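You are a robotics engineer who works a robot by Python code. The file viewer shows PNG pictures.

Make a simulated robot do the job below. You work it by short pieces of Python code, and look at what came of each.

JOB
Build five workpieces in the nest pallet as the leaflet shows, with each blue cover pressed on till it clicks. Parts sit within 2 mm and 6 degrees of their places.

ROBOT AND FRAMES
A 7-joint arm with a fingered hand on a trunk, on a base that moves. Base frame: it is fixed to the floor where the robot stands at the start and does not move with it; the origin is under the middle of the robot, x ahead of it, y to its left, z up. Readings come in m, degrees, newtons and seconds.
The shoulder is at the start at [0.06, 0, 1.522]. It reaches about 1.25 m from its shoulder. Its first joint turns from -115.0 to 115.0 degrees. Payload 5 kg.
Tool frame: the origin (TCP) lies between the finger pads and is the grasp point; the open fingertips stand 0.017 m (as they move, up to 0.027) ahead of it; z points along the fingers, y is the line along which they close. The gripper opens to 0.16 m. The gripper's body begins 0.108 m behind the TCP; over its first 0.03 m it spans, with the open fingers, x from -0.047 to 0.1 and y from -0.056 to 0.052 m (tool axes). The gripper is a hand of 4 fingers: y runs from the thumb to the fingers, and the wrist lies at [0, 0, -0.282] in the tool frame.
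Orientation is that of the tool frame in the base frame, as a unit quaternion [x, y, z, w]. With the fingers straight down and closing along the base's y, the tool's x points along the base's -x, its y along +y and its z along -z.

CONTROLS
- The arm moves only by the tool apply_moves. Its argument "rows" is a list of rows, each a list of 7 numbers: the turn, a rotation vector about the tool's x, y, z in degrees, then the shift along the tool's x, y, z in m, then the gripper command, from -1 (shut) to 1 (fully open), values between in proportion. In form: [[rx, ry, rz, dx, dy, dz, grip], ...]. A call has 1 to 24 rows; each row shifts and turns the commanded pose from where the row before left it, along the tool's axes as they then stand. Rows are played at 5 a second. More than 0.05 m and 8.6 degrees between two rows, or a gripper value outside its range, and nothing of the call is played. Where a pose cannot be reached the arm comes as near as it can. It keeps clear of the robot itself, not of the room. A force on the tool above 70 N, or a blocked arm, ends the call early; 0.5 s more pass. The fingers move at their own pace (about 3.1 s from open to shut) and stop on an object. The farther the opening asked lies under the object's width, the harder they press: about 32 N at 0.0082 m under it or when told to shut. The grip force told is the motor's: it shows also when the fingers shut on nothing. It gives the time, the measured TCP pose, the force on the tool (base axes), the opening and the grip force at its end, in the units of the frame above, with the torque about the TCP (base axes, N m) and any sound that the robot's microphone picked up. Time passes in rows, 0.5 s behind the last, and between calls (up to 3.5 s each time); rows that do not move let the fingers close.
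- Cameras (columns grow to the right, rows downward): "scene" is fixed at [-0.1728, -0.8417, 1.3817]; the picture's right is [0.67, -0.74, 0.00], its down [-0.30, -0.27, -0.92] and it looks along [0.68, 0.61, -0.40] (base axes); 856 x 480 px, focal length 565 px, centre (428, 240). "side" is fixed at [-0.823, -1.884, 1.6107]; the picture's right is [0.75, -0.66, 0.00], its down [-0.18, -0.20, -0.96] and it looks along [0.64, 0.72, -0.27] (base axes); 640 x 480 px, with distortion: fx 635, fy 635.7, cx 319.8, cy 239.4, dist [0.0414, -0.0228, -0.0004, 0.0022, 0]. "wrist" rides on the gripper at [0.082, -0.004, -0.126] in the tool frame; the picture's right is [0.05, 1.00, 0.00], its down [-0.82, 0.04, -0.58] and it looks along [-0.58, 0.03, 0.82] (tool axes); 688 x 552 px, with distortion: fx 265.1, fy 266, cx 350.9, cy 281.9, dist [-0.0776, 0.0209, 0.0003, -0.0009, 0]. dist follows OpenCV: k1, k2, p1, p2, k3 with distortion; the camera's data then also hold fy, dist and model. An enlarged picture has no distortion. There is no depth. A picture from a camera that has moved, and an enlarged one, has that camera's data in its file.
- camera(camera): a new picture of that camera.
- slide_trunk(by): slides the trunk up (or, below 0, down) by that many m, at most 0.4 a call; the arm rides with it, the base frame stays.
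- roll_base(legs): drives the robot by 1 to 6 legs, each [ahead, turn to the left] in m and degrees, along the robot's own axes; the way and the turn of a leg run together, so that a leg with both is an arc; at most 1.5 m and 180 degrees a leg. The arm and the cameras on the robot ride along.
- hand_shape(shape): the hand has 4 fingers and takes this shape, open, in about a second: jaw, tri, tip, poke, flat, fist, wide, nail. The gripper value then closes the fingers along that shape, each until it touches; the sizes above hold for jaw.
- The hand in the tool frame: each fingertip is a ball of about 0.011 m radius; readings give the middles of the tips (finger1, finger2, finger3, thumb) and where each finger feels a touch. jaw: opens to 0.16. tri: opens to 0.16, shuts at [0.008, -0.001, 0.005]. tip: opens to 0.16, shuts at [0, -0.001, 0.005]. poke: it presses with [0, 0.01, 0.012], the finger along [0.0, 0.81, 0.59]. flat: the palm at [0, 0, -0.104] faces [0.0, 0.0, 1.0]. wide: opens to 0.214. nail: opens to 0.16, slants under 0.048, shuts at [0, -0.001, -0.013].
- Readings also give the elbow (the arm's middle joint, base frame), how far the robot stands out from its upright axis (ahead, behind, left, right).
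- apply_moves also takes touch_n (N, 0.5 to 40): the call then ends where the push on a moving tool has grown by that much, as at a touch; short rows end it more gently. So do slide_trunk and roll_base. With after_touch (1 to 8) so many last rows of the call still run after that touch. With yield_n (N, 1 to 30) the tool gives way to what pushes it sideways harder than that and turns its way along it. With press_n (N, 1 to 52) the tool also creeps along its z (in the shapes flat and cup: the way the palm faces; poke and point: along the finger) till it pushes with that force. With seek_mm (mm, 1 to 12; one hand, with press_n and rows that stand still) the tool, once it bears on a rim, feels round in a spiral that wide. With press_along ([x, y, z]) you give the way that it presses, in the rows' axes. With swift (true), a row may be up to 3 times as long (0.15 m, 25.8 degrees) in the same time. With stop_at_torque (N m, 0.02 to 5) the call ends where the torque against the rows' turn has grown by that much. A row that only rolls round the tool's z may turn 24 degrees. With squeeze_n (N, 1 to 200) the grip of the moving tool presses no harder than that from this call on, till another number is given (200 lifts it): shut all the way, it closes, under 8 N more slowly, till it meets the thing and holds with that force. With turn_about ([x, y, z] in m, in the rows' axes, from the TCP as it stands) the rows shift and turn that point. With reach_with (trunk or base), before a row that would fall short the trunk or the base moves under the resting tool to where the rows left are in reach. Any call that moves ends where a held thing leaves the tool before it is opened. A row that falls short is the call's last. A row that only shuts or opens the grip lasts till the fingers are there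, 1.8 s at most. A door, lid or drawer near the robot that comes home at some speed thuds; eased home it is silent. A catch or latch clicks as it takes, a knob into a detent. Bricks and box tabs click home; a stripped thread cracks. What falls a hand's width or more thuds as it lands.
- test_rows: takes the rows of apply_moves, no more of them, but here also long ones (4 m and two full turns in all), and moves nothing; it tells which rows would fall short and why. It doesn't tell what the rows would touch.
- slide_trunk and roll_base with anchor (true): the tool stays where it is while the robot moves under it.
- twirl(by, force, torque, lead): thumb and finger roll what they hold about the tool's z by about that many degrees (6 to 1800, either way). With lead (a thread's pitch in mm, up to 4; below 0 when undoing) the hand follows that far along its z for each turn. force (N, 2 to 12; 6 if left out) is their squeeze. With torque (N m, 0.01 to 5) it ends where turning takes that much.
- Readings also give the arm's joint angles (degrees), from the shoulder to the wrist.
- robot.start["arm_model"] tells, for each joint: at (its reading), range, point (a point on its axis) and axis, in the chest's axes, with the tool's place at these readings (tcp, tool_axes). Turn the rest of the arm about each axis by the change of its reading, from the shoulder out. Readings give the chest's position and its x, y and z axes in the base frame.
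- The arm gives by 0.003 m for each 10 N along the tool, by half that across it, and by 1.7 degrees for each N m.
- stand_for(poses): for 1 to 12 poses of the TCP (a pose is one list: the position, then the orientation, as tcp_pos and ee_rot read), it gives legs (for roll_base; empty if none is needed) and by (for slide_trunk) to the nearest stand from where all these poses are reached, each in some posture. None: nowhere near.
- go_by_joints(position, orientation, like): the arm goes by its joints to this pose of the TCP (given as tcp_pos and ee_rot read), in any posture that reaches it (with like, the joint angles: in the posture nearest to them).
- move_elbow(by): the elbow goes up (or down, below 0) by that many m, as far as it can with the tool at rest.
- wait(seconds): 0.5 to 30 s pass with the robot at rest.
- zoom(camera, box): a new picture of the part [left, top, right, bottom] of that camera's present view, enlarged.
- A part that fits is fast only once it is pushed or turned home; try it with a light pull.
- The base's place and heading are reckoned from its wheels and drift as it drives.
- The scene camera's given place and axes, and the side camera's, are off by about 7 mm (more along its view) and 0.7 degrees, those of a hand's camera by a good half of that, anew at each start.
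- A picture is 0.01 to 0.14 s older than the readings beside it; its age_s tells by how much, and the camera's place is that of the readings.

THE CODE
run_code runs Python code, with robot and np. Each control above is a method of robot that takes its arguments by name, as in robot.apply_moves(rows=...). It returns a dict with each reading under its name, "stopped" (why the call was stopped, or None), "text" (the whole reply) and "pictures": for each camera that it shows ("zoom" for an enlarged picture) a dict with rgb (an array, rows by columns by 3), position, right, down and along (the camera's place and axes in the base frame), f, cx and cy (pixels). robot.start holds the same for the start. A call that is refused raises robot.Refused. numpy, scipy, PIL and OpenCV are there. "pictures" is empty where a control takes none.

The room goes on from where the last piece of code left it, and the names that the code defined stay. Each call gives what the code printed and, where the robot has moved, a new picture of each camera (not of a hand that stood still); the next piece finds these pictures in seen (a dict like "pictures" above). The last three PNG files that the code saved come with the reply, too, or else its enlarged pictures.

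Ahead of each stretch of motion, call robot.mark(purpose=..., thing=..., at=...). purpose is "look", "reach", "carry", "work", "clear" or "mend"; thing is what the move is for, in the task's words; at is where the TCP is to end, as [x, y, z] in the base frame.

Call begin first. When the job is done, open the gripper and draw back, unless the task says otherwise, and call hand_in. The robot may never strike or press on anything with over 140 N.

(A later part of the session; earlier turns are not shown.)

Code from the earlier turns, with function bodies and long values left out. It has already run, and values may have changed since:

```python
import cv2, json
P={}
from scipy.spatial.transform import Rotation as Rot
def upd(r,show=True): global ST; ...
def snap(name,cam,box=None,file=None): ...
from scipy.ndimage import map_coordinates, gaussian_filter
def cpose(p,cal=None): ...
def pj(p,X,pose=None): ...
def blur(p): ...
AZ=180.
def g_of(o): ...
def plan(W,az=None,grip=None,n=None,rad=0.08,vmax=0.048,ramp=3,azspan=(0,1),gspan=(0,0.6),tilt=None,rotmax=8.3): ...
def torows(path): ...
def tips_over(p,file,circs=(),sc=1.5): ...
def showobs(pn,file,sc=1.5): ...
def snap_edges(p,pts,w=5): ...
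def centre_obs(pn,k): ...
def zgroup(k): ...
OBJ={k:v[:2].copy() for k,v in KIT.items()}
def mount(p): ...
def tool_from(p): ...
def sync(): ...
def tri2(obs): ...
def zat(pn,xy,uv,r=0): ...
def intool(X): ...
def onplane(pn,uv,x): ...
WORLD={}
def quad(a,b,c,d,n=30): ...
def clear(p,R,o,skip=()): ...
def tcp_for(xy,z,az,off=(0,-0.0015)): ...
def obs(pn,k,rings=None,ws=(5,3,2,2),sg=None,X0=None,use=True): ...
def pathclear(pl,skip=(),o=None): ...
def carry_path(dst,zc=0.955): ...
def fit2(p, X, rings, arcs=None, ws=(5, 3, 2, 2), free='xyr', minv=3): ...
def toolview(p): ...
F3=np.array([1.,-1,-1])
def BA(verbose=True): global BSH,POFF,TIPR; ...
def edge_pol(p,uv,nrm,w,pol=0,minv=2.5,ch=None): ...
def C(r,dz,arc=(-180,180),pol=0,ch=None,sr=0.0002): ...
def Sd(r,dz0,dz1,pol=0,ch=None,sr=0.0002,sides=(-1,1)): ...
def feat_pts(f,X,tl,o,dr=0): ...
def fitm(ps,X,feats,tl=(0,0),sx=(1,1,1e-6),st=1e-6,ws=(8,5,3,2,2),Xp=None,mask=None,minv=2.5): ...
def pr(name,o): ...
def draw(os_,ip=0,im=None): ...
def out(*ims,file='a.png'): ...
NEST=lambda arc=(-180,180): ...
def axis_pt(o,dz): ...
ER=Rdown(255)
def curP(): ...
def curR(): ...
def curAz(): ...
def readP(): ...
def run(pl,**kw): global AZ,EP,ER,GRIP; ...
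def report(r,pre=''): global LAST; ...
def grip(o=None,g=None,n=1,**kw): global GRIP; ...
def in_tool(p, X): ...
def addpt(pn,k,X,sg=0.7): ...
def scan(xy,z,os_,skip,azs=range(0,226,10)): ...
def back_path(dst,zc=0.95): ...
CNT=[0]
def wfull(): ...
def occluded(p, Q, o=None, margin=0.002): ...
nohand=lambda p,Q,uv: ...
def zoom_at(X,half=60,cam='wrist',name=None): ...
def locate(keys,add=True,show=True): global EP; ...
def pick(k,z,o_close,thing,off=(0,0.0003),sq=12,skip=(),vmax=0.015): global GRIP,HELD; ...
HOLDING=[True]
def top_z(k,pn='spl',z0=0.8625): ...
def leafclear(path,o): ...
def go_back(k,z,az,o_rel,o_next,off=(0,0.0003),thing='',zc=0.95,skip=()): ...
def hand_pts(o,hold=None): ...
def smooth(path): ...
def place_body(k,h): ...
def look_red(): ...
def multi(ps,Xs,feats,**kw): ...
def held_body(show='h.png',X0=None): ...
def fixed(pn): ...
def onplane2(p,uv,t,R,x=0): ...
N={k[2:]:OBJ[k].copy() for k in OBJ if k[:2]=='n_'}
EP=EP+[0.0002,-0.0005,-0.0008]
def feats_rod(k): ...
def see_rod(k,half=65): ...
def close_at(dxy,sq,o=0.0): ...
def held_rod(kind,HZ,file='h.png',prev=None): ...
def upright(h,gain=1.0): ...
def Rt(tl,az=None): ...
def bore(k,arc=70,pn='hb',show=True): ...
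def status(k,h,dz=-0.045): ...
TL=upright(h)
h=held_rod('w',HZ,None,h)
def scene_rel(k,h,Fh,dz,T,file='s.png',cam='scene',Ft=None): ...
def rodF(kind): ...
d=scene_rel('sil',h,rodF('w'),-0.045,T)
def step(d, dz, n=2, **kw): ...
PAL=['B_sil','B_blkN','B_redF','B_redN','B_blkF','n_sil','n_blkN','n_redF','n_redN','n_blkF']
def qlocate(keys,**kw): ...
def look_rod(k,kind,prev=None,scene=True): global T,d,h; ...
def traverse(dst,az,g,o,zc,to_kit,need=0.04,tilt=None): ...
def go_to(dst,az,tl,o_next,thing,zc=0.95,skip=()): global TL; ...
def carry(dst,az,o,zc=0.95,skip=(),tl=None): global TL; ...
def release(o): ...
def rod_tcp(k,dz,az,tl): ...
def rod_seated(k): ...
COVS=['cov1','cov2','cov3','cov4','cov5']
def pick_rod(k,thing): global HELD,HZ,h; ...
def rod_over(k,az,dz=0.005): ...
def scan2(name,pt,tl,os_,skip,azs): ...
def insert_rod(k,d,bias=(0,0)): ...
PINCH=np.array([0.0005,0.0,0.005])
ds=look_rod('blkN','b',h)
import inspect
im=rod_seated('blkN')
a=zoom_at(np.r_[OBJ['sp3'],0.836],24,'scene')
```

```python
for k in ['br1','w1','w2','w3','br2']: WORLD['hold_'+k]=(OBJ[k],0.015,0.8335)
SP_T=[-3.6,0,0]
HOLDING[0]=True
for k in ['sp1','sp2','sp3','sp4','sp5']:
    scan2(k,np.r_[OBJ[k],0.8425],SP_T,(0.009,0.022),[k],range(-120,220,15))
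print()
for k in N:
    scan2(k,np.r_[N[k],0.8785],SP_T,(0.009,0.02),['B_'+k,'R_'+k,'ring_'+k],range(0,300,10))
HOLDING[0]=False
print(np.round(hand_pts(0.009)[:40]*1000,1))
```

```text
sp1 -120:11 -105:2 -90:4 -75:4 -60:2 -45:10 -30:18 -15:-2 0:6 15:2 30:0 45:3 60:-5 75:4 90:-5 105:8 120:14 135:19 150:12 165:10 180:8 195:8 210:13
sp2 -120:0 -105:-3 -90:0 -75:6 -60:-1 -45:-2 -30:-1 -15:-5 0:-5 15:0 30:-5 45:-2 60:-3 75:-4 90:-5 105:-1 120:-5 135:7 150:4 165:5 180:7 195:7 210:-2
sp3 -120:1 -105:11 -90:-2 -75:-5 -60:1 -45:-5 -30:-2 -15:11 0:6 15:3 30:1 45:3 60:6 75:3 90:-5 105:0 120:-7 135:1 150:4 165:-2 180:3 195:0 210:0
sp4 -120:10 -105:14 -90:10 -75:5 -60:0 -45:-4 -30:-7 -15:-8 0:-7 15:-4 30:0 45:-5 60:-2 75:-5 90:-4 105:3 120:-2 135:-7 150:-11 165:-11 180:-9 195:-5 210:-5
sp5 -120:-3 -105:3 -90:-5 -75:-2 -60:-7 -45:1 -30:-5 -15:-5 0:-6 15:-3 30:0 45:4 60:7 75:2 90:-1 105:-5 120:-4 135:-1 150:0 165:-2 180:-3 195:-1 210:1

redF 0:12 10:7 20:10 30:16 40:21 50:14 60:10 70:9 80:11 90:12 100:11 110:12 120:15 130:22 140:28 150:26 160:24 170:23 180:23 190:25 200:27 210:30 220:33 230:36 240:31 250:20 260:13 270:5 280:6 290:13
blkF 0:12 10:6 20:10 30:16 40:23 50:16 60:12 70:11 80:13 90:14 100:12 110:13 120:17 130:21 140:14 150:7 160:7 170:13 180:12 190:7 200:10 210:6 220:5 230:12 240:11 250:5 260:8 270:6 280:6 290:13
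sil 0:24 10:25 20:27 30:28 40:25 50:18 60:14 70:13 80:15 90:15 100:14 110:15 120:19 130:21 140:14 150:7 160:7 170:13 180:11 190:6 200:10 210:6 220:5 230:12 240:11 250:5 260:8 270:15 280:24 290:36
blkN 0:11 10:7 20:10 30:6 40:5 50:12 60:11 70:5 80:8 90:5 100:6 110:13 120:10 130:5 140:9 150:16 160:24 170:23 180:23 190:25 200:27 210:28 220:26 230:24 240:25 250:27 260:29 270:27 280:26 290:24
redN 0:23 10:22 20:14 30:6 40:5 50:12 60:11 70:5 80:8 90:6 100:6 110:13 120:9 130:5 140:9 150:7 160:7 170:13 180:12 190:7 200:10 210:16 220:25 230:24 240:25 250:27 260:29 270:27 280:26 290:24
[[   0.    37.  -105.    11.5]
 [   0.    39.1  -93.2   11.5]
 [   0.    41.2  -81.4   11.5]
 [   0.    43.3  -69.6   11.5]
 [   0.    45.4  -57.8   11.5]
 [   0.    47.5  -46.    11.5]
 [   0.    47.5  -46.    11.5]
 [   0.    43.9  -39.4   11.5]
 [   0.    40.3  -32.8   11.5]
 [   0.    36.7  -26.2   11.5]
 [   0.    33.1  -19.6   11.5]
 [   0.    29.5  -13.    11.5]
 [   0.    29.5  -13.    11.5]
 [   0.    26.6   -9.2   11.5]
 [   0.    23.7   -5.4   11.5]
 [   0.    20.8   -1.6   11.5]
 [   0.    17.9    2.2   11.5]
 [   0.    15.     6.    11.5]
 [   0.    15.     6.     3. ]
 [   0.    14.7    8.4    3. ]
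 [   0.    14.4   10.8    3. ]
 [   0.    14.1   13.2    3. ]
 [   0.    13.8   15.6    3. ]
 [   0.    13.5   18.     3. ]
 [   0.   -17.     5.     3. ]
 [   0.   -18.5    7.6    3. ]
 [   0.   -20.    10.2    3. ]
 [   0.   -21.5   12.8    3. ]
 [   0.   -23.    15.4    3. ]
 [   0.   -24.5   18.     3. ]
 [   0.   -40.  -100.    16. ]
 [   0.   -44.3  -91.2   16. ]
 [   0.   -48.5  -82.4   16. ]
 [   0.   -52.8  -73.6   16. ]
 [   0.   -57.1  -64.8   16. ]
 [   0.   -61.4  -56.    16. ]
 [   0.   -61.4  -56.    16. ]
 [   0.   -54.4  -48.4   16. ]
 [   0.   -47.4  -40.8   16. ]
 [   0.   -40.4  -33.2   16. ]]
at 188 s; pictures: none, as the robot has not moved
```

```python
OBJ['sp1']=np.array([0.6555,-0.4415])
def sp_tcp(xy,z,az,tl): return np.r_[xy,z]-Rt(tl,az).apply(PINCH)
dst=sp_tcp(OBJ['sp1'],0.8435+0.021,210,SP_T)
r=go_to(dst,210,SP_T,0.024,'spring',skip=['R_blkN','B_blkN'])
qlocate(COVS)
a=zoom_at(np.r_[OBJ['sp1'],0.837],40,name='sw');b=zoom_at(np.r_[OBJ['sp1'],0.845],35,'scene',name='ss')
out(P[a]['rgb'],P[b]['rgb'])
im=rod_seated('blkN');out(im,file='b.png')
```

```text
path 1.078 via [0.66, 0.13] [0.62, -0.31] (0.18, 0.82) fixture clearance 0.028
clearance (np.float64(13.1), 'sp1')
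24 rows swift e [ 0.1 -1.2 -0. ] stop: None t 193.6 est [ 0.6562 -0.4427  0.8695] read [ 0.6562 -0.4427  0.8695] rot [0.06 0.09 0.19] F [0.1, 0.4, -0.3] T [-0.02, 0.01, 0.0] open 0.0224 0.1 q [51.4, 47.5, 9.6, 103.7, -11.4, 33.3, -154.6]
2 marks; locate: est [ 0.6562 -0.4427  0.8695] -> [ 0.6558 -0.4419  0.8684] res [-0.
rod blkN X [758.36 516.91 881.76] tilt [-0.4 -0.1] dr [-0.03 -0.01  0.03] sd [0.26 0.34 0.19] [1.5 1.2] [(28, 28), (8, 20), (13, 15)]
at 194 s; pictures: scene, wrist, side, a.png, b.png
```

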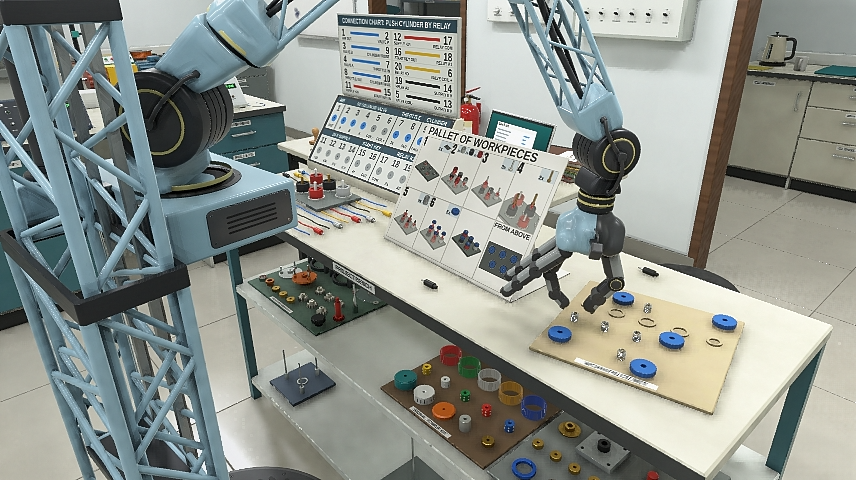

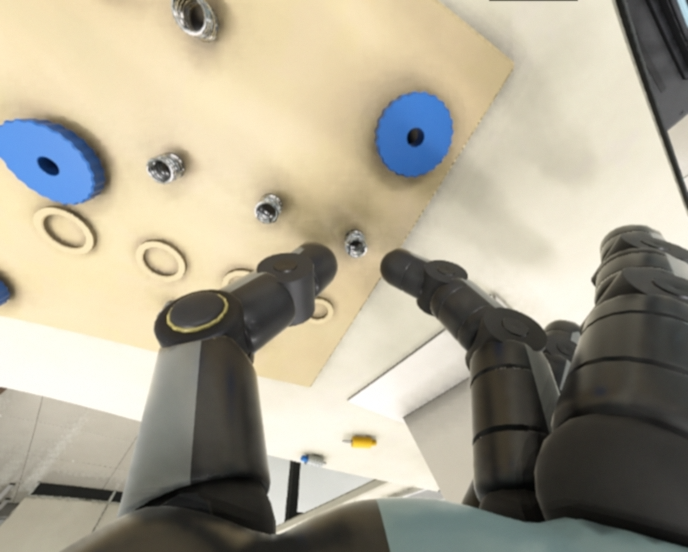

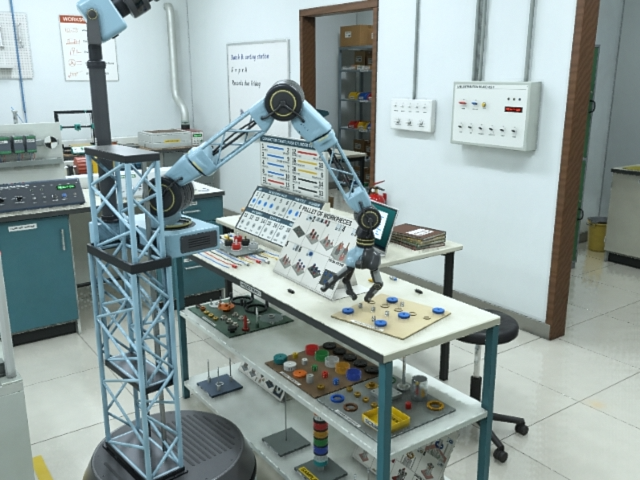

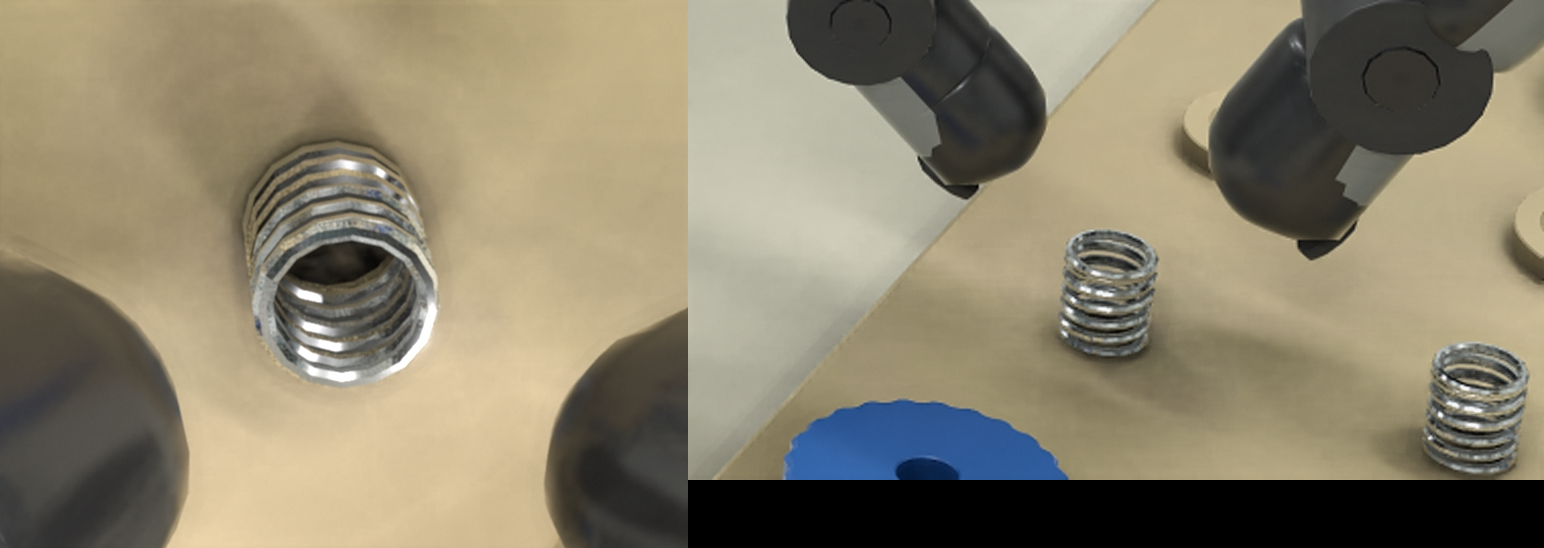

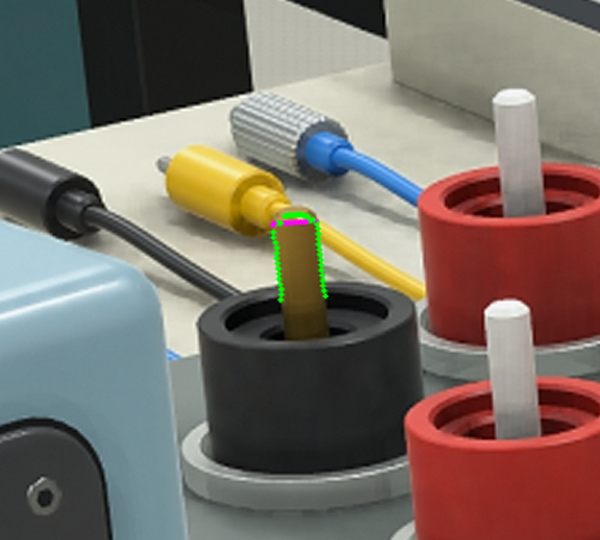

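```python
SPR=dict(R=0.00575,w=0.00075,H=0.014)
def sp_sil(p,po,X,tl,S,ang):
    # outline points (support points) of the spring whose top centre is X, for picture directions ang
    A=Rot.from_rotvec([tl[0],tl[1],0]).as_matrix();a=np.linspace(0,2*np.pi,120,endpoint=False);c=np.c_[np.cos(a),np.sin(a),0*a]*S['R']
    n=np.c_[np.cos(ang),np.sin(ang)];res=[]
    for dz in(-S['w'],-S['H']+S['w']):
        Q=X+(c+[0,0,dz])@A.T;uv=pj(p,Q,po);s=uv@n.T;i=s.argmax(0);wp=S['w']*p['f']/((Q[i]-po[0])@po[1][:,2])
        res.append((uv[i]+n*wp[:,None],Q[i]))
    return res,n
def first_edge(p,uv,n,w,thr):
    g=blur(p);t=np.arange(w+1,-w-1.01,-0.25);pts=uv[:,None,:]+t[None,:,None]*n[:,None,:]
    pr_=np.stack([map_coordinates(g[...,c],[pts[...,1]-0.5,pts[...,0]-0.5],order=1,mode='nearest') for c in range(3)],-1)
    d=np.linalg.norm(pr_[:,8:]-pr_[:,:-8],axis=-1)/2;tt=t[4:-4];ts=np.zeros(len(uv));ok=np.zeros(len(uv),bool)
    for k in range(len(uv)):
        m=np.where((d[k,1:-1]>thr)&(d[k,1:-1]>=d[k,:-2])&(d[k,1:-1]>d[k,2:]))[0]
        if len(m): ts[k]=tt[m[0]+1];ok[k]=True
    return uv+ts[:,None]*n,ok
def fit_spring(ps,X,tl=(0,0),sx=(1,1,1e-6),st=1e-6,sS=(1e-6,1e-6),ws=(20,10,6,4),thr=7,mask=None,Xp=None,shifts=None):
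    ps=ps if isinstance(ps,list) else [ps];poses=[cpose(p) for p in ps];ang=np.radians(np.arange(0,360,4.))
    if shifts is not None: poses=[(a-s,b) for (a,b),s in zip(poses,shifts)]
    v=np.r_[X,tl,SPR['R'],SPR['H']];v0=v.copy();sig=np.r_[sx,st,st,sS]
    if Xp is not None: v0[:3]=Xp
    S=lambda v:dict(R=v[5],w=SPR['w'],H=v[6])
    for w in ws:
        D=[]
        for ip,(p,po) in enumerate(zip(ps,poses)):
            (t_,b_),n=sp_sil(p,po,v[:3],v[3:5],S(v),ang);top=(t_[0]*n).sum(1)>(b_[0]*n).sum(1)
            for j,(sel,r_) in enumerate(((top,t_),(~top,b_))):
                sc=p['f']/np.linalg.norm(v[:3]-po[0])/14000
                E,ok=first_edge(p,r_[0][sel],n[sel],max(3,w*sc),thr)
                if mask is not None: ok&=mask(p,r_[1][sel],r_[0][sel])
                D.append((ip,j,E,n[sel],ok,ang[sel]))
        def res(u): return [((sp_sil(ps[ip],poses[ip],u[:3],u[3:5],S(u),a)[0][j][0]-E)*n).sum(1)[ok] for ip,j,E,n,ok,a in D]
        for it in range(3):
            r=np.concatenate(res(v));J=np.array([(np.concatenate(res(v+1e-6*np.eye(7)[i]))-r)/1e-6 for i in range(7)]).T
            wt=1/(1+(r/max(1.5,w/3))**2)/3**2;H=J.T@(J*wt[:,None])+np.diag(1/sig**2);v=v-np.linalg.solve(H,J.T@(wt*r)+(v-v0)/sig**2)
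    R_=res(v);sd=np.sqrt(np.diag(np.linalg.inv(H)))
    return dict(X=v[:3],tl=v[3:5],dr=v[5:],sd=sd[:5],n=[(int((np.abs(r)<2).sum()),len(d[4])) for r,d in zip(R_,D)],D=[d[:5] for d in D],R=[r/2 for r in R_],ps=ps)
p=P['sw'];sh=tool_from(p)[0]-EP
o=fit_spring(p,np.r_[OBJ['sp1'],0.8435]+sh,sS=(0.0005,0.002),sx=(1,1,0.0003));o['X']=o['X']-sh;pr('wrist',o)
o2=fit_spring(P['ss'],np.r_[OBJ['sp1'],0.8435],sS=(0.0005,0.002),sx=(1,1,0.0003));pr('scene',o2)
out(draw(o),draw(o2))
```

```text
wrist X [ 654.56 -441.79  843.51] tilt [-0. -0.] dr [ 5.99 14.99] sd [0.17 0.14 0.3 ] [0. 0.] [(25, 47), (32, 43)]
scene X [ 654.28 -441.76  843.5 ] tilt [0. 0.] dr [ 5.91 14.19] sd [0.55 0.26 0.3 ] [0. 0.] [(30, 45), (36, 45)]
at 194 s; pictures: a.png
```

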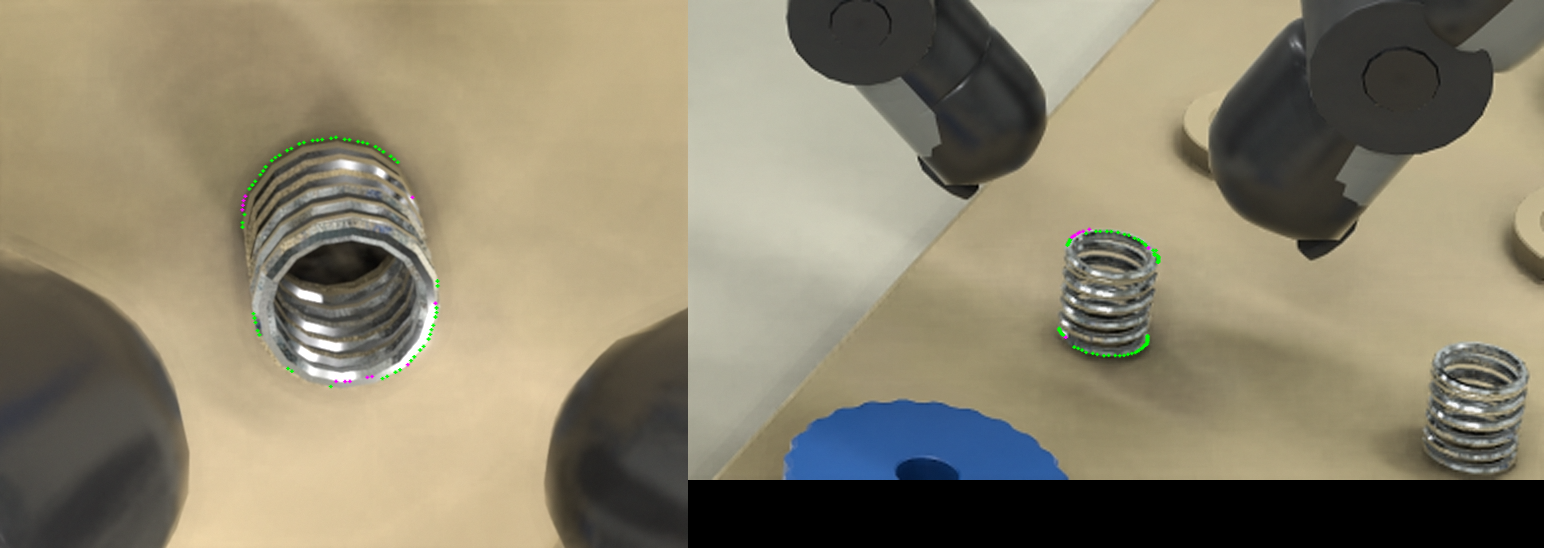

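```python
SPR.update(R=0.00598,H=0.0146);ZS=0.8441
def see_spring(k,wrist=True,file='h.png'):
    pn=zoom_at(np.r_[OBJ[k],0.845],35,'scene');o2=fit_spring(P[pn],np.r_[OBJ[k],ZS]);pr(k+' scene',o2)
    if not wrist: return o2
    wfull();p=P[zoom_at(np.r_[OBJ[k],0.837],40)];sh=tool_from(p)[0]-EP
    o=fit_spring(p,np.r_[OBJ[k],ZS]+sh,mask=nohand,thr=5);v=in_tool(p,o['X']);o['X']=o['X']-sh;pr(k+' wrist',o);print('  top in tool',np.round(v*1000,2))
    out(draw(o),draw(o2),file=file);return v
for k in ['sp2','sp3','sp4','sp5']:
    o=see_spring(k,False);OBJ[k]=o['X'][:2];o=see_spring(k,False);OBJ[k]=o['X'][:2];WORLD[k]=(OBJ[k],0.007,0.8445)
OBJ['sp1']=np.array([0.6545,-0.4418])
v=see_spring('sp1')
c=EP+ER.apply(v)
t=sp_tcp(c[:2],0.8440,AZ,TL)
robot.mark(purpose='reach',thing='spring',at=t.tolist())
r=run(plan([t+[0,0,0.5*(EP[2]-t[2])],t],n=4,ramp=1.5,rad=0.004,grip=g_of(0.020),tilt=TL))
qlocate(COVS);v=see_spring('sp1');print(r['fingertips'])
```

```text
sp2 scene X [ 659.88 -497.95  844.1 ] tilt [-0. -0.] dr [ 5.98 14.6 ] sd [0.15 0.1  0.  ] [0. 0.] [(31, 45), (28, 45)]
sp2 scene X [ 659.84 -498.08  844.1 ] tilt [-0. -0.] dr [ 5.98 14.6 ] sd [0.16 0.09 0.  ] [0. 0.] [(33, 45), (28, 45)]
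sp3 scene X [ 666.73 -553.53  844.1 ] tilt [-0. -0.] dr [ 5.98 14.6 ] sd [0.15 0.09 0.  ] [0. 0.] [(27, 45), (37, 45)]
sp3 scene X [ 666.47 -553.56  844.1 ] tilt [-0. -0.] dr [ 5.98 14.6 ] sd [0.16 0.09 0.  ] [0. 0.] [(31, 45), (34, 45)]
sp4 scene X [ 599.73 -556.31  844.1 ] tilt [-0.  0.] dr [ 5.98 14.6 ] sd [0.13 0.08 0.  ] [0. 0.] [(45, 45), (25, 45)]
sp4 scene X [ 599.02 -556.82  844.1 ] tilt [-0. -0.] dr [ 5.98 14.6 ] sd [0.13 0.08 0.  ] [0. 0.] [(33, 45), (38, 45)]
sp5 scene X [ 771.26 -529.09  844.1 ] tilt [-0. -0.] dr [ 5.98 14.6 ] sd [0.18 0.1  0.  ] [0. 0.] [(41, 45), (23, 45)]
sp5 scene X [ 770.65 -529.39  844.1 ] tilt [-0. -0.] dr [ 5.98 14.6 ] sd [0.2  0.11 0.  ] [0. 0.] [(32, 45), (25, 45)]
sp1 scene X [ 652.84 -442.58  844.1 ] tilt [-0. -0.] dr [ 5.98 14.6 ] sd [0.19 0.12 0.  ] [0. 0.] [(31, 45), (16, 45)]
sp1 wrist X [ 654.28 -442.08  844.1 ] tilt [-0.  0.] dr [ 5.98 14.6 ] sd [0.05 0.05 0.  ] [0. 0.] [(26, 47), (34, 43)]
  top in tool [ 1.38 -0.93 24.32]
4 rows e [-1.5 -0.7 -0.2] stop: None t 194.8 est [ 0.6547 -0.4422  0.849 ] read [ 0.6534 -0.4428  0.8488] rot [0.11 0.05 0.09] F [0.4, 0.4, 0.4] T [0.02, -0.02, 0.01] open 0.0212 0.1 q [51.4, 49.3, 9.4, 103.5, -12.0, 31.7, -154.5]
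1 marks; locate: est [ 0.6547 -0.4422  0.849 ] -> [ 0.6536 -0.4431  0.8488] res [0.0
sp1 scene X [ 653.43 -442.28  844.1 ] tilt [-0. -0.] dr [ 5.98 14.6 ] sd [0.2  0.13 0.  ] [0. 0.] [(37, 45), (9, 45)]
sp1 wrist X [ 654.4  -441.93  844.1 ] tilt [-0.  0.] dr [ 5.98 14.6 ] sd [0.05 0.04 0.  ] [0. 0.] [(25, 47), (30, 43)]
  top in tool [-1.23  0.31  4.7 ]
[[0.0302, 0.1252, -0.0151], [-0.0004, 0.0207, 0.0062], [-0.0298, 0.124, -0.0134], [-0.0007, -0.0228, 0.0047]]
at 195 s; pictures: scene, wrist, side, h.png
```

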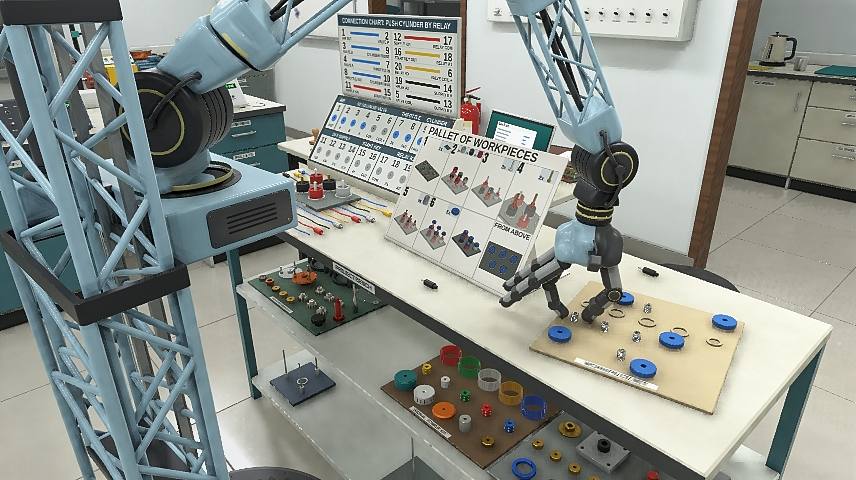

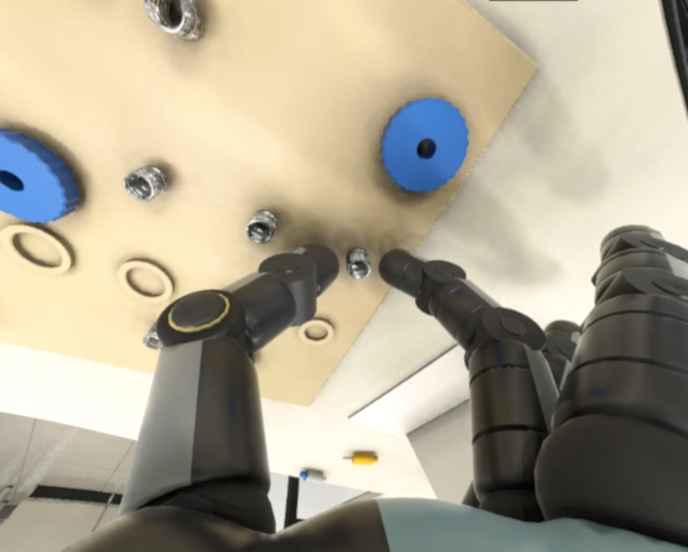

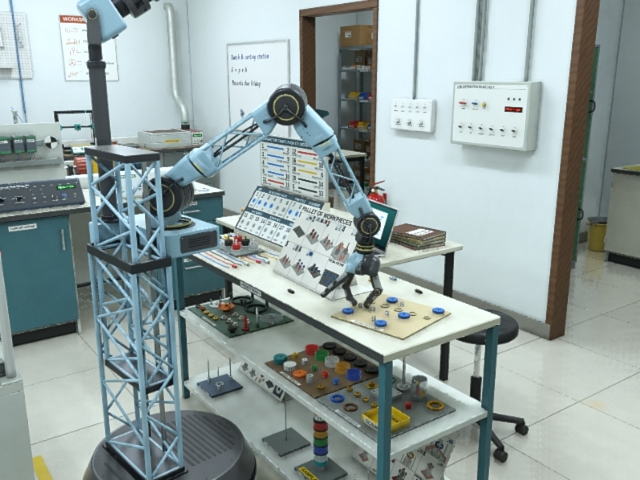

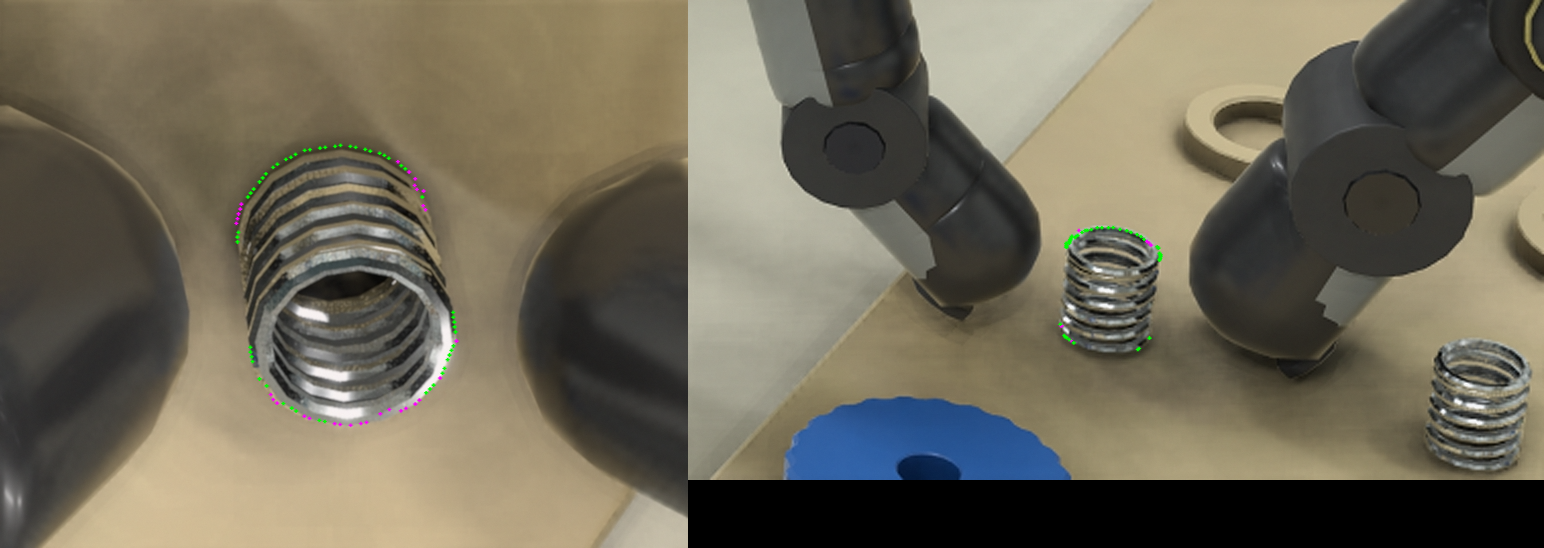

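```python
SPR.update(R=0.00597,H=0.0142);ZS=0.8437
r=close_at((-0.0014,0),5);HELD='spring';WORLD.pop('sp1')
qlocate(COVS);v=see_spring('sp1')
```

```text
2 rows e [ 0.8 -0.4  0.4] stop: None t 196.2 est [ 0.6549 -0.4424  0.8488] read [ 0.6556 -0.4428  0.8491] rot [0.08 0.07 0.13] F [0.3, 0.1, -0.3] T [0.0, -0.02, -0.03] open 0.009 4.9 q [51.3, 49.4, 9.4, 103.3, -11.9, 31.7, -154.4]
    ['touch: [-, [-0.0014, 0.0088, 0.0073], -, [-0.0013, -0.0047, 0.0062]]']
    tips [[0.0297, 0.1155, -0.009], [0.0004, 0.0171, 0.0065], [-0.0296, 0.115, -0.0066], [-0.0004, -0.0159, 0.004]]
1 marks; locate: est [ 0.6549 -0.4424  0.8488] -> [ 0.6549 -0.4424  0.8488] res []
sp1 scene X [ 654.37 -441.25  843.7 ] tilt [-0.  0.] dr [ 5.97 14.2 ] sd [0.15 0.11 0.  ] [0. 0.] [(15, 45), (40, 45)]
sp1 wrist X [ 654.59 -440.57  843.7 ] tilt [-0.  0.] dr [ 5.97 14.2 ] sd [0.06 0.08 0.  ] [0. 0.] [(7, 47), (19, 43)]
  top in tool [-0.63  1.42  5.2 ]
at 196 s; pictures: scene, wrist, side, h.png
```

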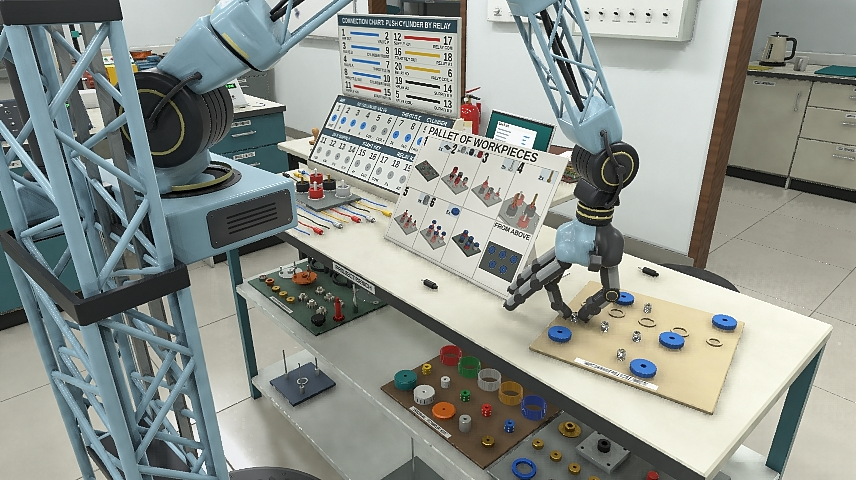

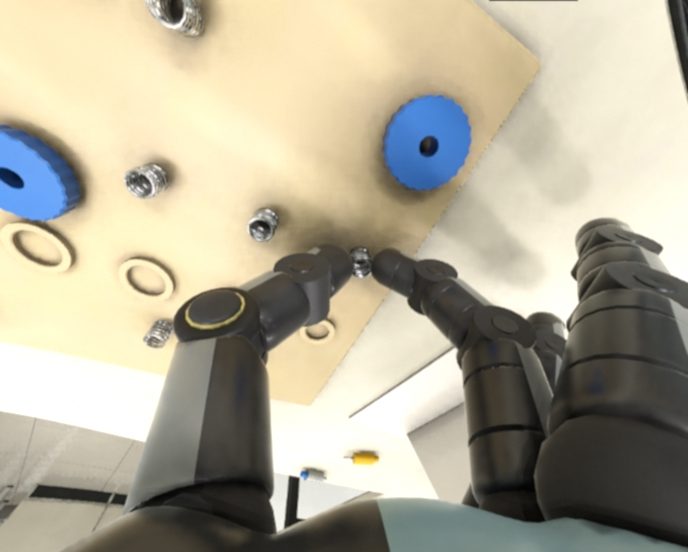

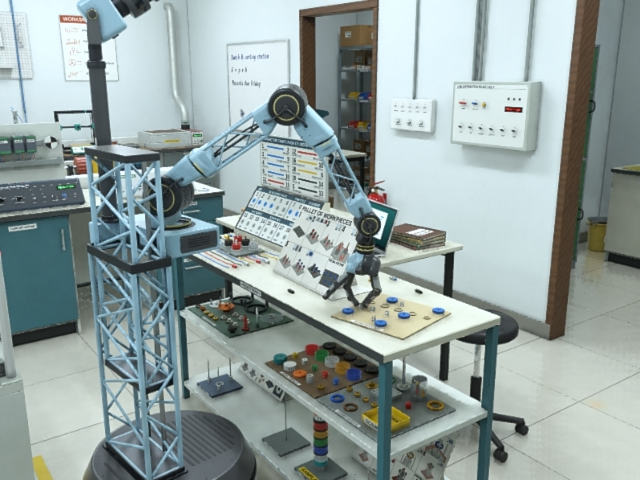

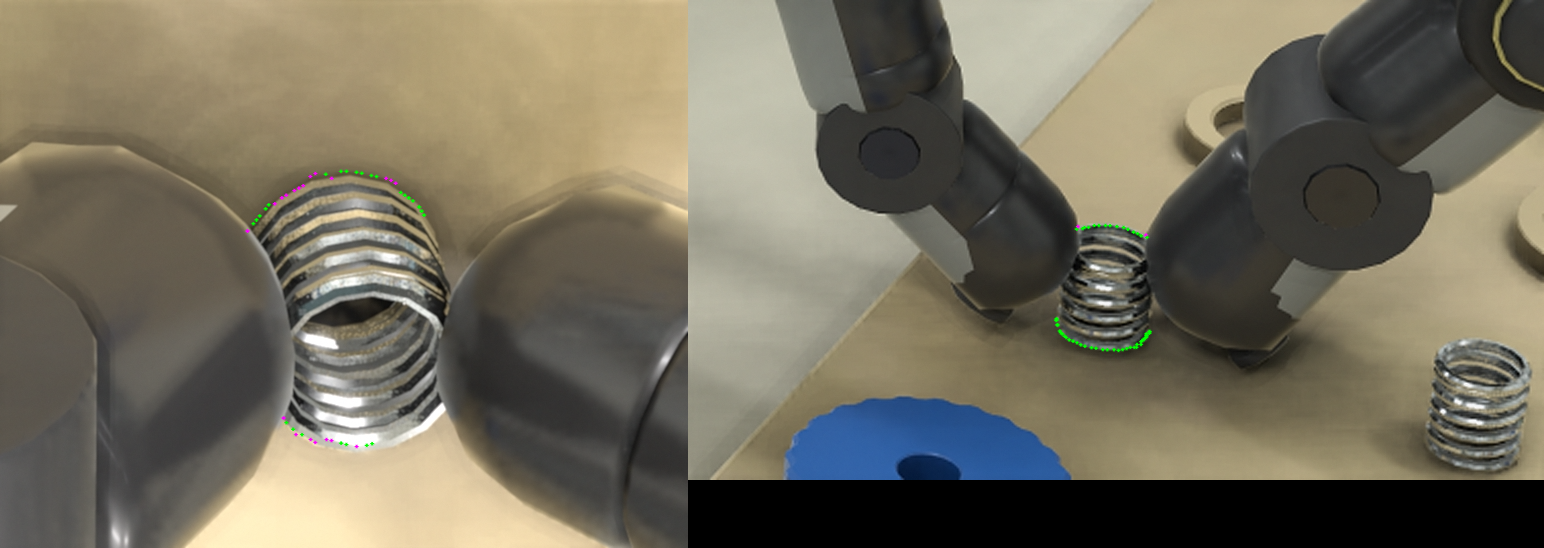

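```python
P['sp_held0']=P['z%d'%CNT[0]]
HS=dict(X=v*F3,tl=np.array([0.0628,0]))
def sp_dst(k,az,tl,dz,hs): return np.r_[N[k],0.8837+dz]-Rt(tl,az).apply(axis_pt(hs,-SPR['H'])*F3)
print(axis_pt(HS,-SPR['H'])*F3, ER.apply(Rot.from_rotvec(np.r_[HS['tl'],0]).apply([0,0,1])*F3))
dst=sp_dst('redF',225,TL,0.008,HS);print(dst)
r=carry(dst,225,0.009)
qlocate(PAL)
snap('hb','wrist',[318,215,400,281]);pn=zoom_at(np.r_[N['redF'],0.888],30,'scene')
out(P['hb']['rgb'],P[pn]['rgb'])
```

```text
[-0.0006  0.0005  0.0194] [ 0. -0.  1.]
[0.8315 0.5446 0.911 ]
path 1.127 via [0.62, -0.31] [0.66, 0.13] (0.18, 0.82) fixture clearance 0.0245
clearance (np.float64(10.3), 'R_redF')
24 rows swift e [ 2.4 -0.8  1.6] stop: None t 201.5 est [0.8338 0.5438 0.9126] read [0.8338 0.5438 0.9126] rot [-0.01 -0.39  0.09] F [0.0, -0.6, -0.8] T [0.01, -0.03, -0.02] open 0.0085 4.6 q [-31.9, 59.7, 13.2, 68.7, -9.7, 52.7, -90.3]
    ['touch: [-, [-0.0022, 0.008, 0.0074], -, [-0.0021, -0.0053, 0.0052]]']
    tips [[0.0301, 0.1009, 0.0019], [0.0004, 0.0171, 0.0065], [-0.0298, 0.0997, 0.0024], [0.0, -0.0151, 0.0035]]
6 marks; locate: est [0.8338 0.5438 0.9126] -> [0.833  0.5448 0.914 ] res [-0.07 -0.
at 201 s; pictures: scene, wrist, side, a.png
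```

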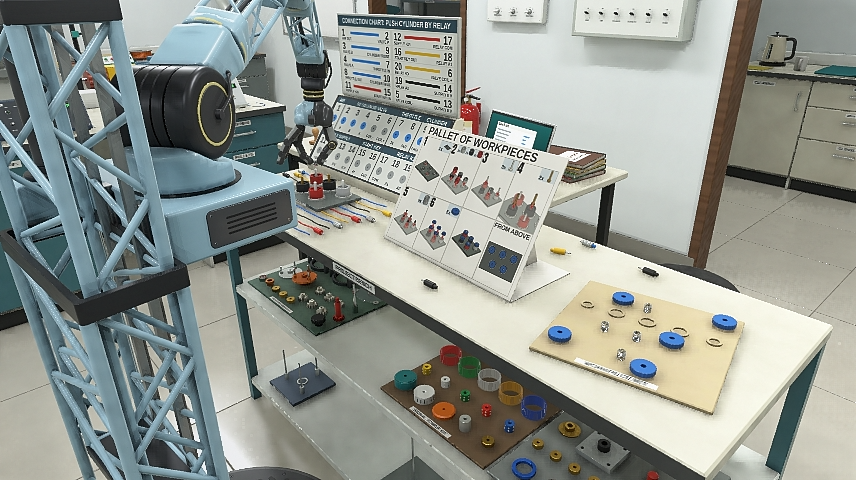

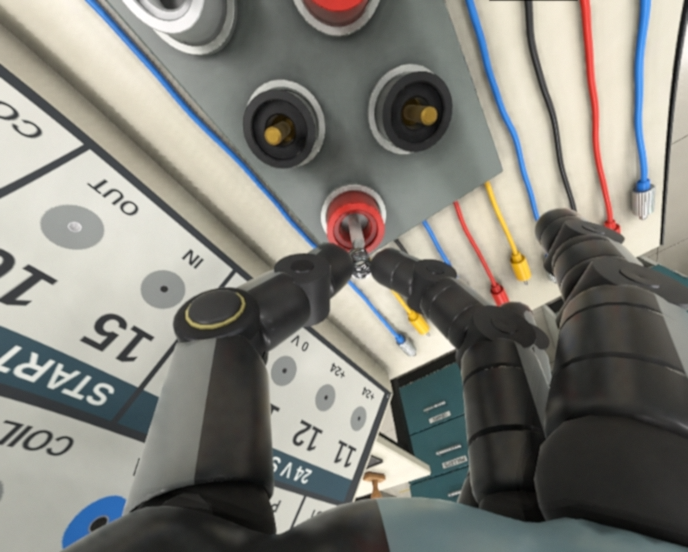

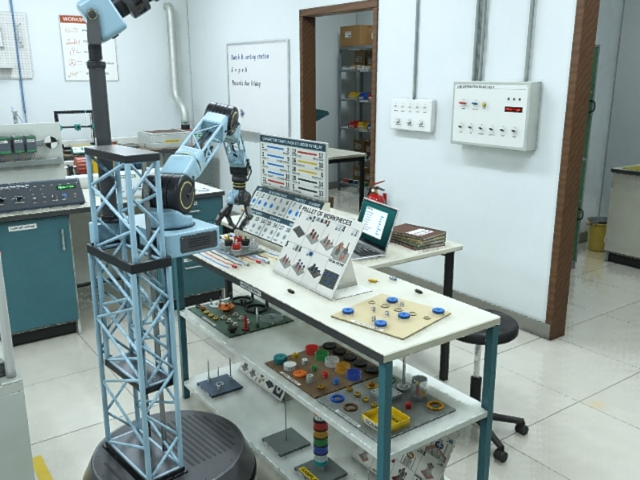

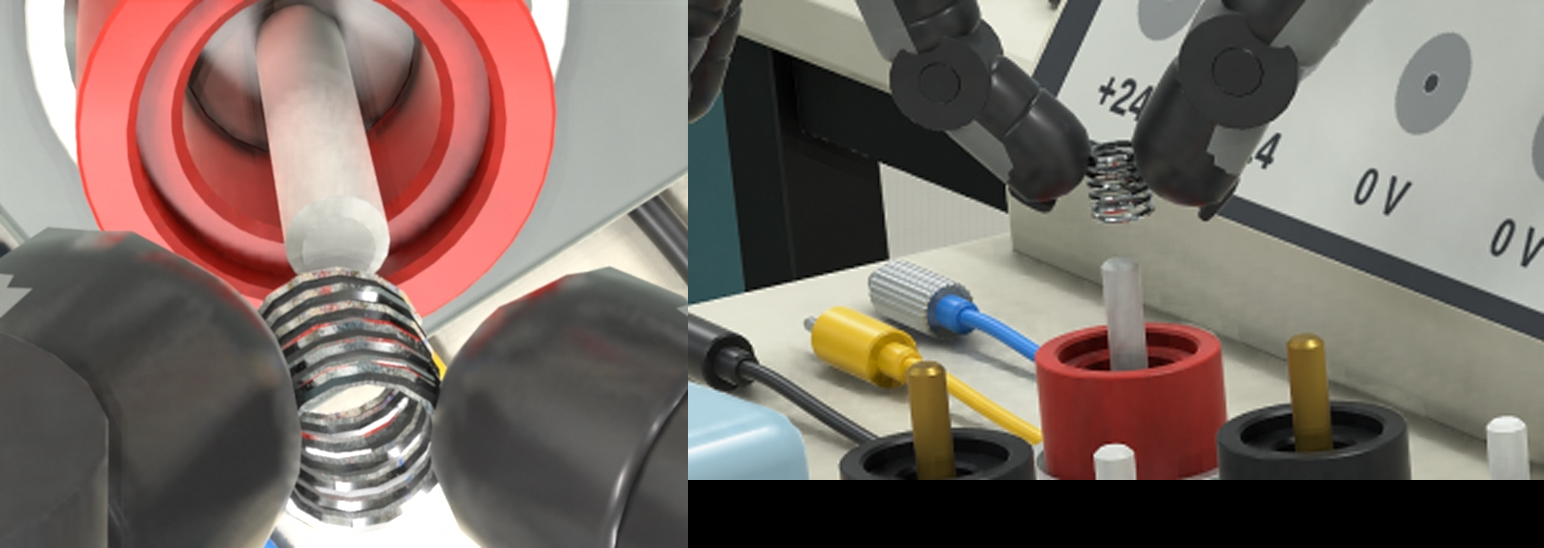

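```python
def sp_overlay(p,X,tl,shift=np.zeros(3),im=None):
    im=p['rgb'].copy() if im is None else im;po=cpose(p);po=(po[0]-shift,po[1])
    (t_,b_),n=sp_sil(p,po,X,tl,SPR,np.radians(np.arange(0,360,6.)))
    for r_,c in((t_,(0,255,255)),(b_,(255,255,0))):
        for u in r_[0]: cv2.circle(im,(int((u[0]-0.5)*8),int((u[1]-0.5)*8)),7,c,-1,cv2.LINE_AA,3)
    return im
def rod_top(k,pn='hb'):
    p=P[pn];sh=tool_from(p)[0]-EP
    F=[C(0.00393,-0.0012,(100,260)),Sd(0.00395,-0.003,-0.025)]
    o=fitm(p,np.r_[N[k],0.8837]+sh,F,sx=(0.001,0.001,0.0002),st=0.01,ws=(9,6,3,2),minv=1.0,mask=nohand);return o,sh
def look_spring(k,hs,file='h.png'):
    snap('hb','wrist',[318,215,400,281]);p=P['hb'];orod,sh=rod_top(k);T=orod['X']-sh
    pn=zoom_at(np.r_[N[k],0.886],30,'scene');q=P[pn]
    ob=fitm(q,np.r_[N[k],0.8636],[C(0.0200,0,(-85,85)),C(0.0157,0,(-60,60)),Sd(0.02,-0.003,-0.012),Sd(0.00395,0.004,0.018)],sx=(0.0006,0.0006,0.001),ws=(6,4,3,2),minv=1.2)
    sh2=ob['X']-np.r_[N[k],0.8636]
    X=EP+ER.apply(hs['X']*F3);a=ER.apply(Rot.from_rotvec(np.r_[hs['tl'],0]).apply([0,0,1])*F3)
    def mask(pp,Q,uv):
        if pp['cam']=='wrist': return ~occluded(pp,Q+sh,margin=0.001)
        u=pj(pp,X+sh2);return (uv[:,1]>u[1]+20)|(np.abs(uv[:,0]-u[0])<18)
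    os_=[fit_spring([p,q],X+ER.apply([dx,0,0]),tl=(-a[1],a[0]),sx=(0.001,0.001,0.0007),st=0.05,ws=(8,6,4,3),thr=9,mask=mask,shifts=[sh,sh2],Xp=X) for dx in(-0.001,0,0.0007)]
    o=max(os_,key=lambda o:sum(a for a,b in o['n']));pr('spring',o);print('rod',np.round((T-np.r_[N[k],0.8837])*1000,2),orod['n'],'scene shift',np.round(sh2*1000,1),ob['n'])
    foot=axis_pt(o,-SPR['H']);d=foot-T;print('foot-rod mm',np.round(d*1000,2),'tool',np.round(ER.inv().apply(d)*1000,2),'top in tool',np.round(ER.inv().apply(o['X']-EP)*1000,2))
    A=draw(orod,0,sp_overlay(p,o['X'],o['tl'],sh,draw(o,0)));B=sp_overlay(q,o['X'],o['tl'],sh2,draw(o,1))
    out(A,cv2.resize(B[100:380,288:568],None,fx=2,fy=2,interpolation=cv2.INTER_CUBIC),file=file)
    ax=ER.inv().apply(Rot.from_rotvec(np.r_[o['tl'],0]).apply([0,0,1]))*F3
    return d,dict(X=ER.inv().apply(o['X']-EP)*F3,tl=np.array([-ax[1],ax[0]])),o
d,hs,o=look_spring('redF',HS)
```

```text
spring X [833.09 546.94 908.53] tilt [ 1.  -1.5] dr [ 5.97 14.2 ] sd [0.21 0.29 0.24] [1.4 1. ] [(10, 47), (24, 43), (0, 45), (28, 45)]
rod [0.19 0.04 0.01] [(13, 20), (28, 28)] scene shift [ 0.4 -0.3 -0.1] [(33, 42), (30, 30), (28, 28), (24, 28)]
foot-rod mm [ 2.58  0.89 10.63] tool [ -2.45  -0.53 -10.68] top in tool [-1.56  1.14  5.56]
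at 201 s; pictures: h.png
```

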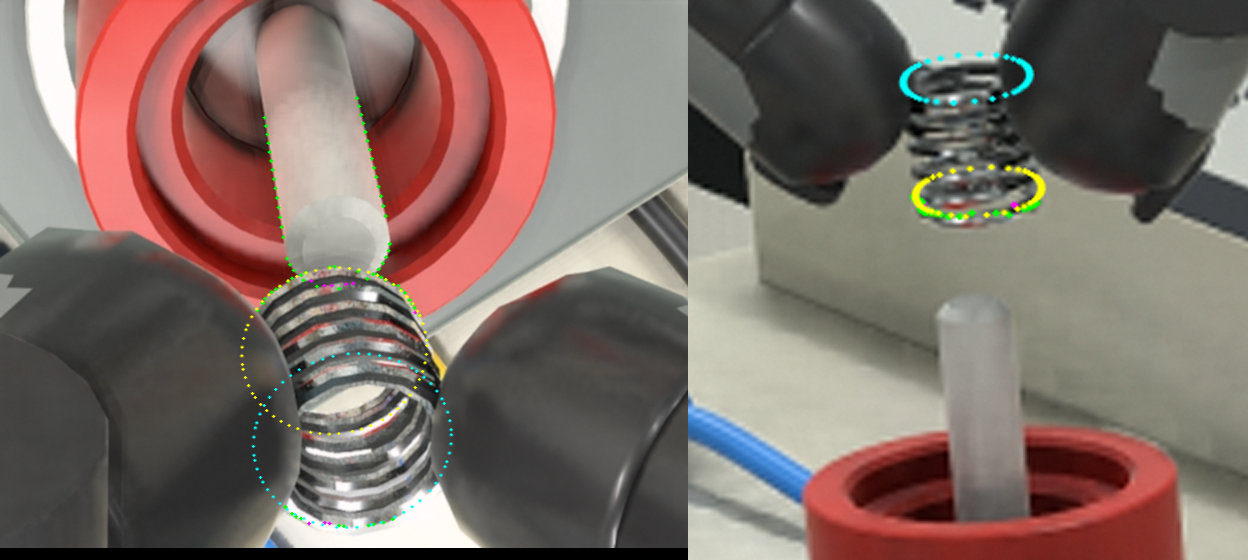

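```python
def look_spring(k,hs,file='h.png'):
    snap('hb','wrist',[318,215,400,281]);p=P['hb'];orod,sh=rod_top(k);T=orod['X']-sh
    pn=zoom_at(np.r_[N[k],0.886],30,'scene');q=P[pn]
    ob=fitm(q,np.r_[N[k],0.8636],[C(0.0200,0,(-85,85)),C(0.0157,0,(-60,60)),Sd(0.02,-0.003,-0.012),Sd(0.00395,0.004,0.018)],sx=(0.0006,0.0006,0.001),ws=(6,4,3,2),minv=1.2)
    sh2=ob['X']-np.r_[N[k],0.8636]
    X=EP+ER.apply(hs['X']*F3);a=ER.apply(Rot.from_rotvec(np.r_[hs['tl'],0]).apply([0,0,1])*F3)
    def mask(pp,Q,uv):
        if pp['cam']=='wrist': return ~occluded(pp,Q+sh,margin=0.001)
        u=pj(pp,X+sh2);return (uv[:,1]>u[1]+20)|(np.abs(uv[:,0]-u[0])<18)
    ray=X-(cpose(p)[0]-sh);ray/=np.linalg.norm(ray)
    os_=[fit_spring([p,q],X+ER.apply([dx,0,0])+ray*s,tl=(-a[1],a[0]),sx=(0.0015,0.0015,0.0015),st=0.05,ws=(8,6,4,3),thr=9,mask=mask,shifts=[sh,sh2],Xp=X) for dx in(-0.001,0) for s in(-0.001,0,0.001,0.002)]
    for o in os_: print('   ',np.round(o['X']*1000,1),np.round(np.degrees(o['tl']),1),[a for a,b in o['n']])
    o=max(os_,key=lambda o:sum(a for a,b in o['n']));pr('spring',o);print('rod',np.round((T-np.r_[N[k],0.8837])*1000,2),orod['n'],'scene shift',np.round(sh2*1000,1),ob['n'])
    foot=axis_pt(o,-SPR['H']);d=foot-T;print('foot-rod mm',np.round(d*1000,2),'tool',np.round(ER.inv().apply(d)*1000,2),'top in tool',np.round(ER.inv().apply(o['X']-EP)*1000,2))
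    A=draw(orod,0,sp_overlay(p,o['X'],o['tl'],sh,draw(o,0)));B=sp_overlay(q,o['X'],o['tl'],sh2,draw(o,1))
    out(A,cv2.resize(B[100:380,288:568],None,fx=2,fy=2,interpolation=cv2.INTER_CUBIC),file=file)
    ax=ER.inv().apply(Rot.from_rotvec(np.r_[o['tl'],0]).apply([0,0,1]))*F3
    return d,dict(X=ER.inv().apply(o['X']-EP)*F3,tl=np.array([-ax[1],ax[0]])),o
d,hs,o=look_spring('redF',HS)
```

```text
[833.  546.8 908.9] [ 0.8 -1.6] [10, 23, 0, 23]
    [833.2 547.1 908.3] [ 0.8 -1.2] [9, 24, 0, 29]
    [833.  547.9 907.5] [-1.5 -2.9] [11, 25, 6, 32]
    [832.9 548.  907.5] [-1.8 -3.4] [13, 25, 6, 32]
    [832.4 547.  909. ] [ 0.  -2.5] [10, 13, 0, 24]
    [832.4 547.1 909. ] [-0.1 -2.1] [13, 11, 0, 26]
    [832.5 547.1 907.7] [ 1.5 -1.9] [8, 6, 6, 30]
    [832.4 547.3 907.7] [ 0.8 -2. ] [10, 5, 5, 32]
spring X [832.94 548.01 907.48] tilt [-1.8 -3.4] dr [ 5.97 14.2 ] sd [0.19 0.28 0.17] [1.4 0.9] [(13, 47), (25, 43), (6, 45), (32, 45)]
rod [0.19 0.04 0.01] [(13, 20), (28, 28)] scene shift [ 0.4 -0.3 -0.1] [(33, 42), (30, 30), (28, 28), (23, 28)]
foot-rod mm [2.9  1.25 9.6 ] tool [-2.94 -0.56 -9.66] top in tool [-2.21  1.94  6.66]
at 201 s; pictures: h.png
```

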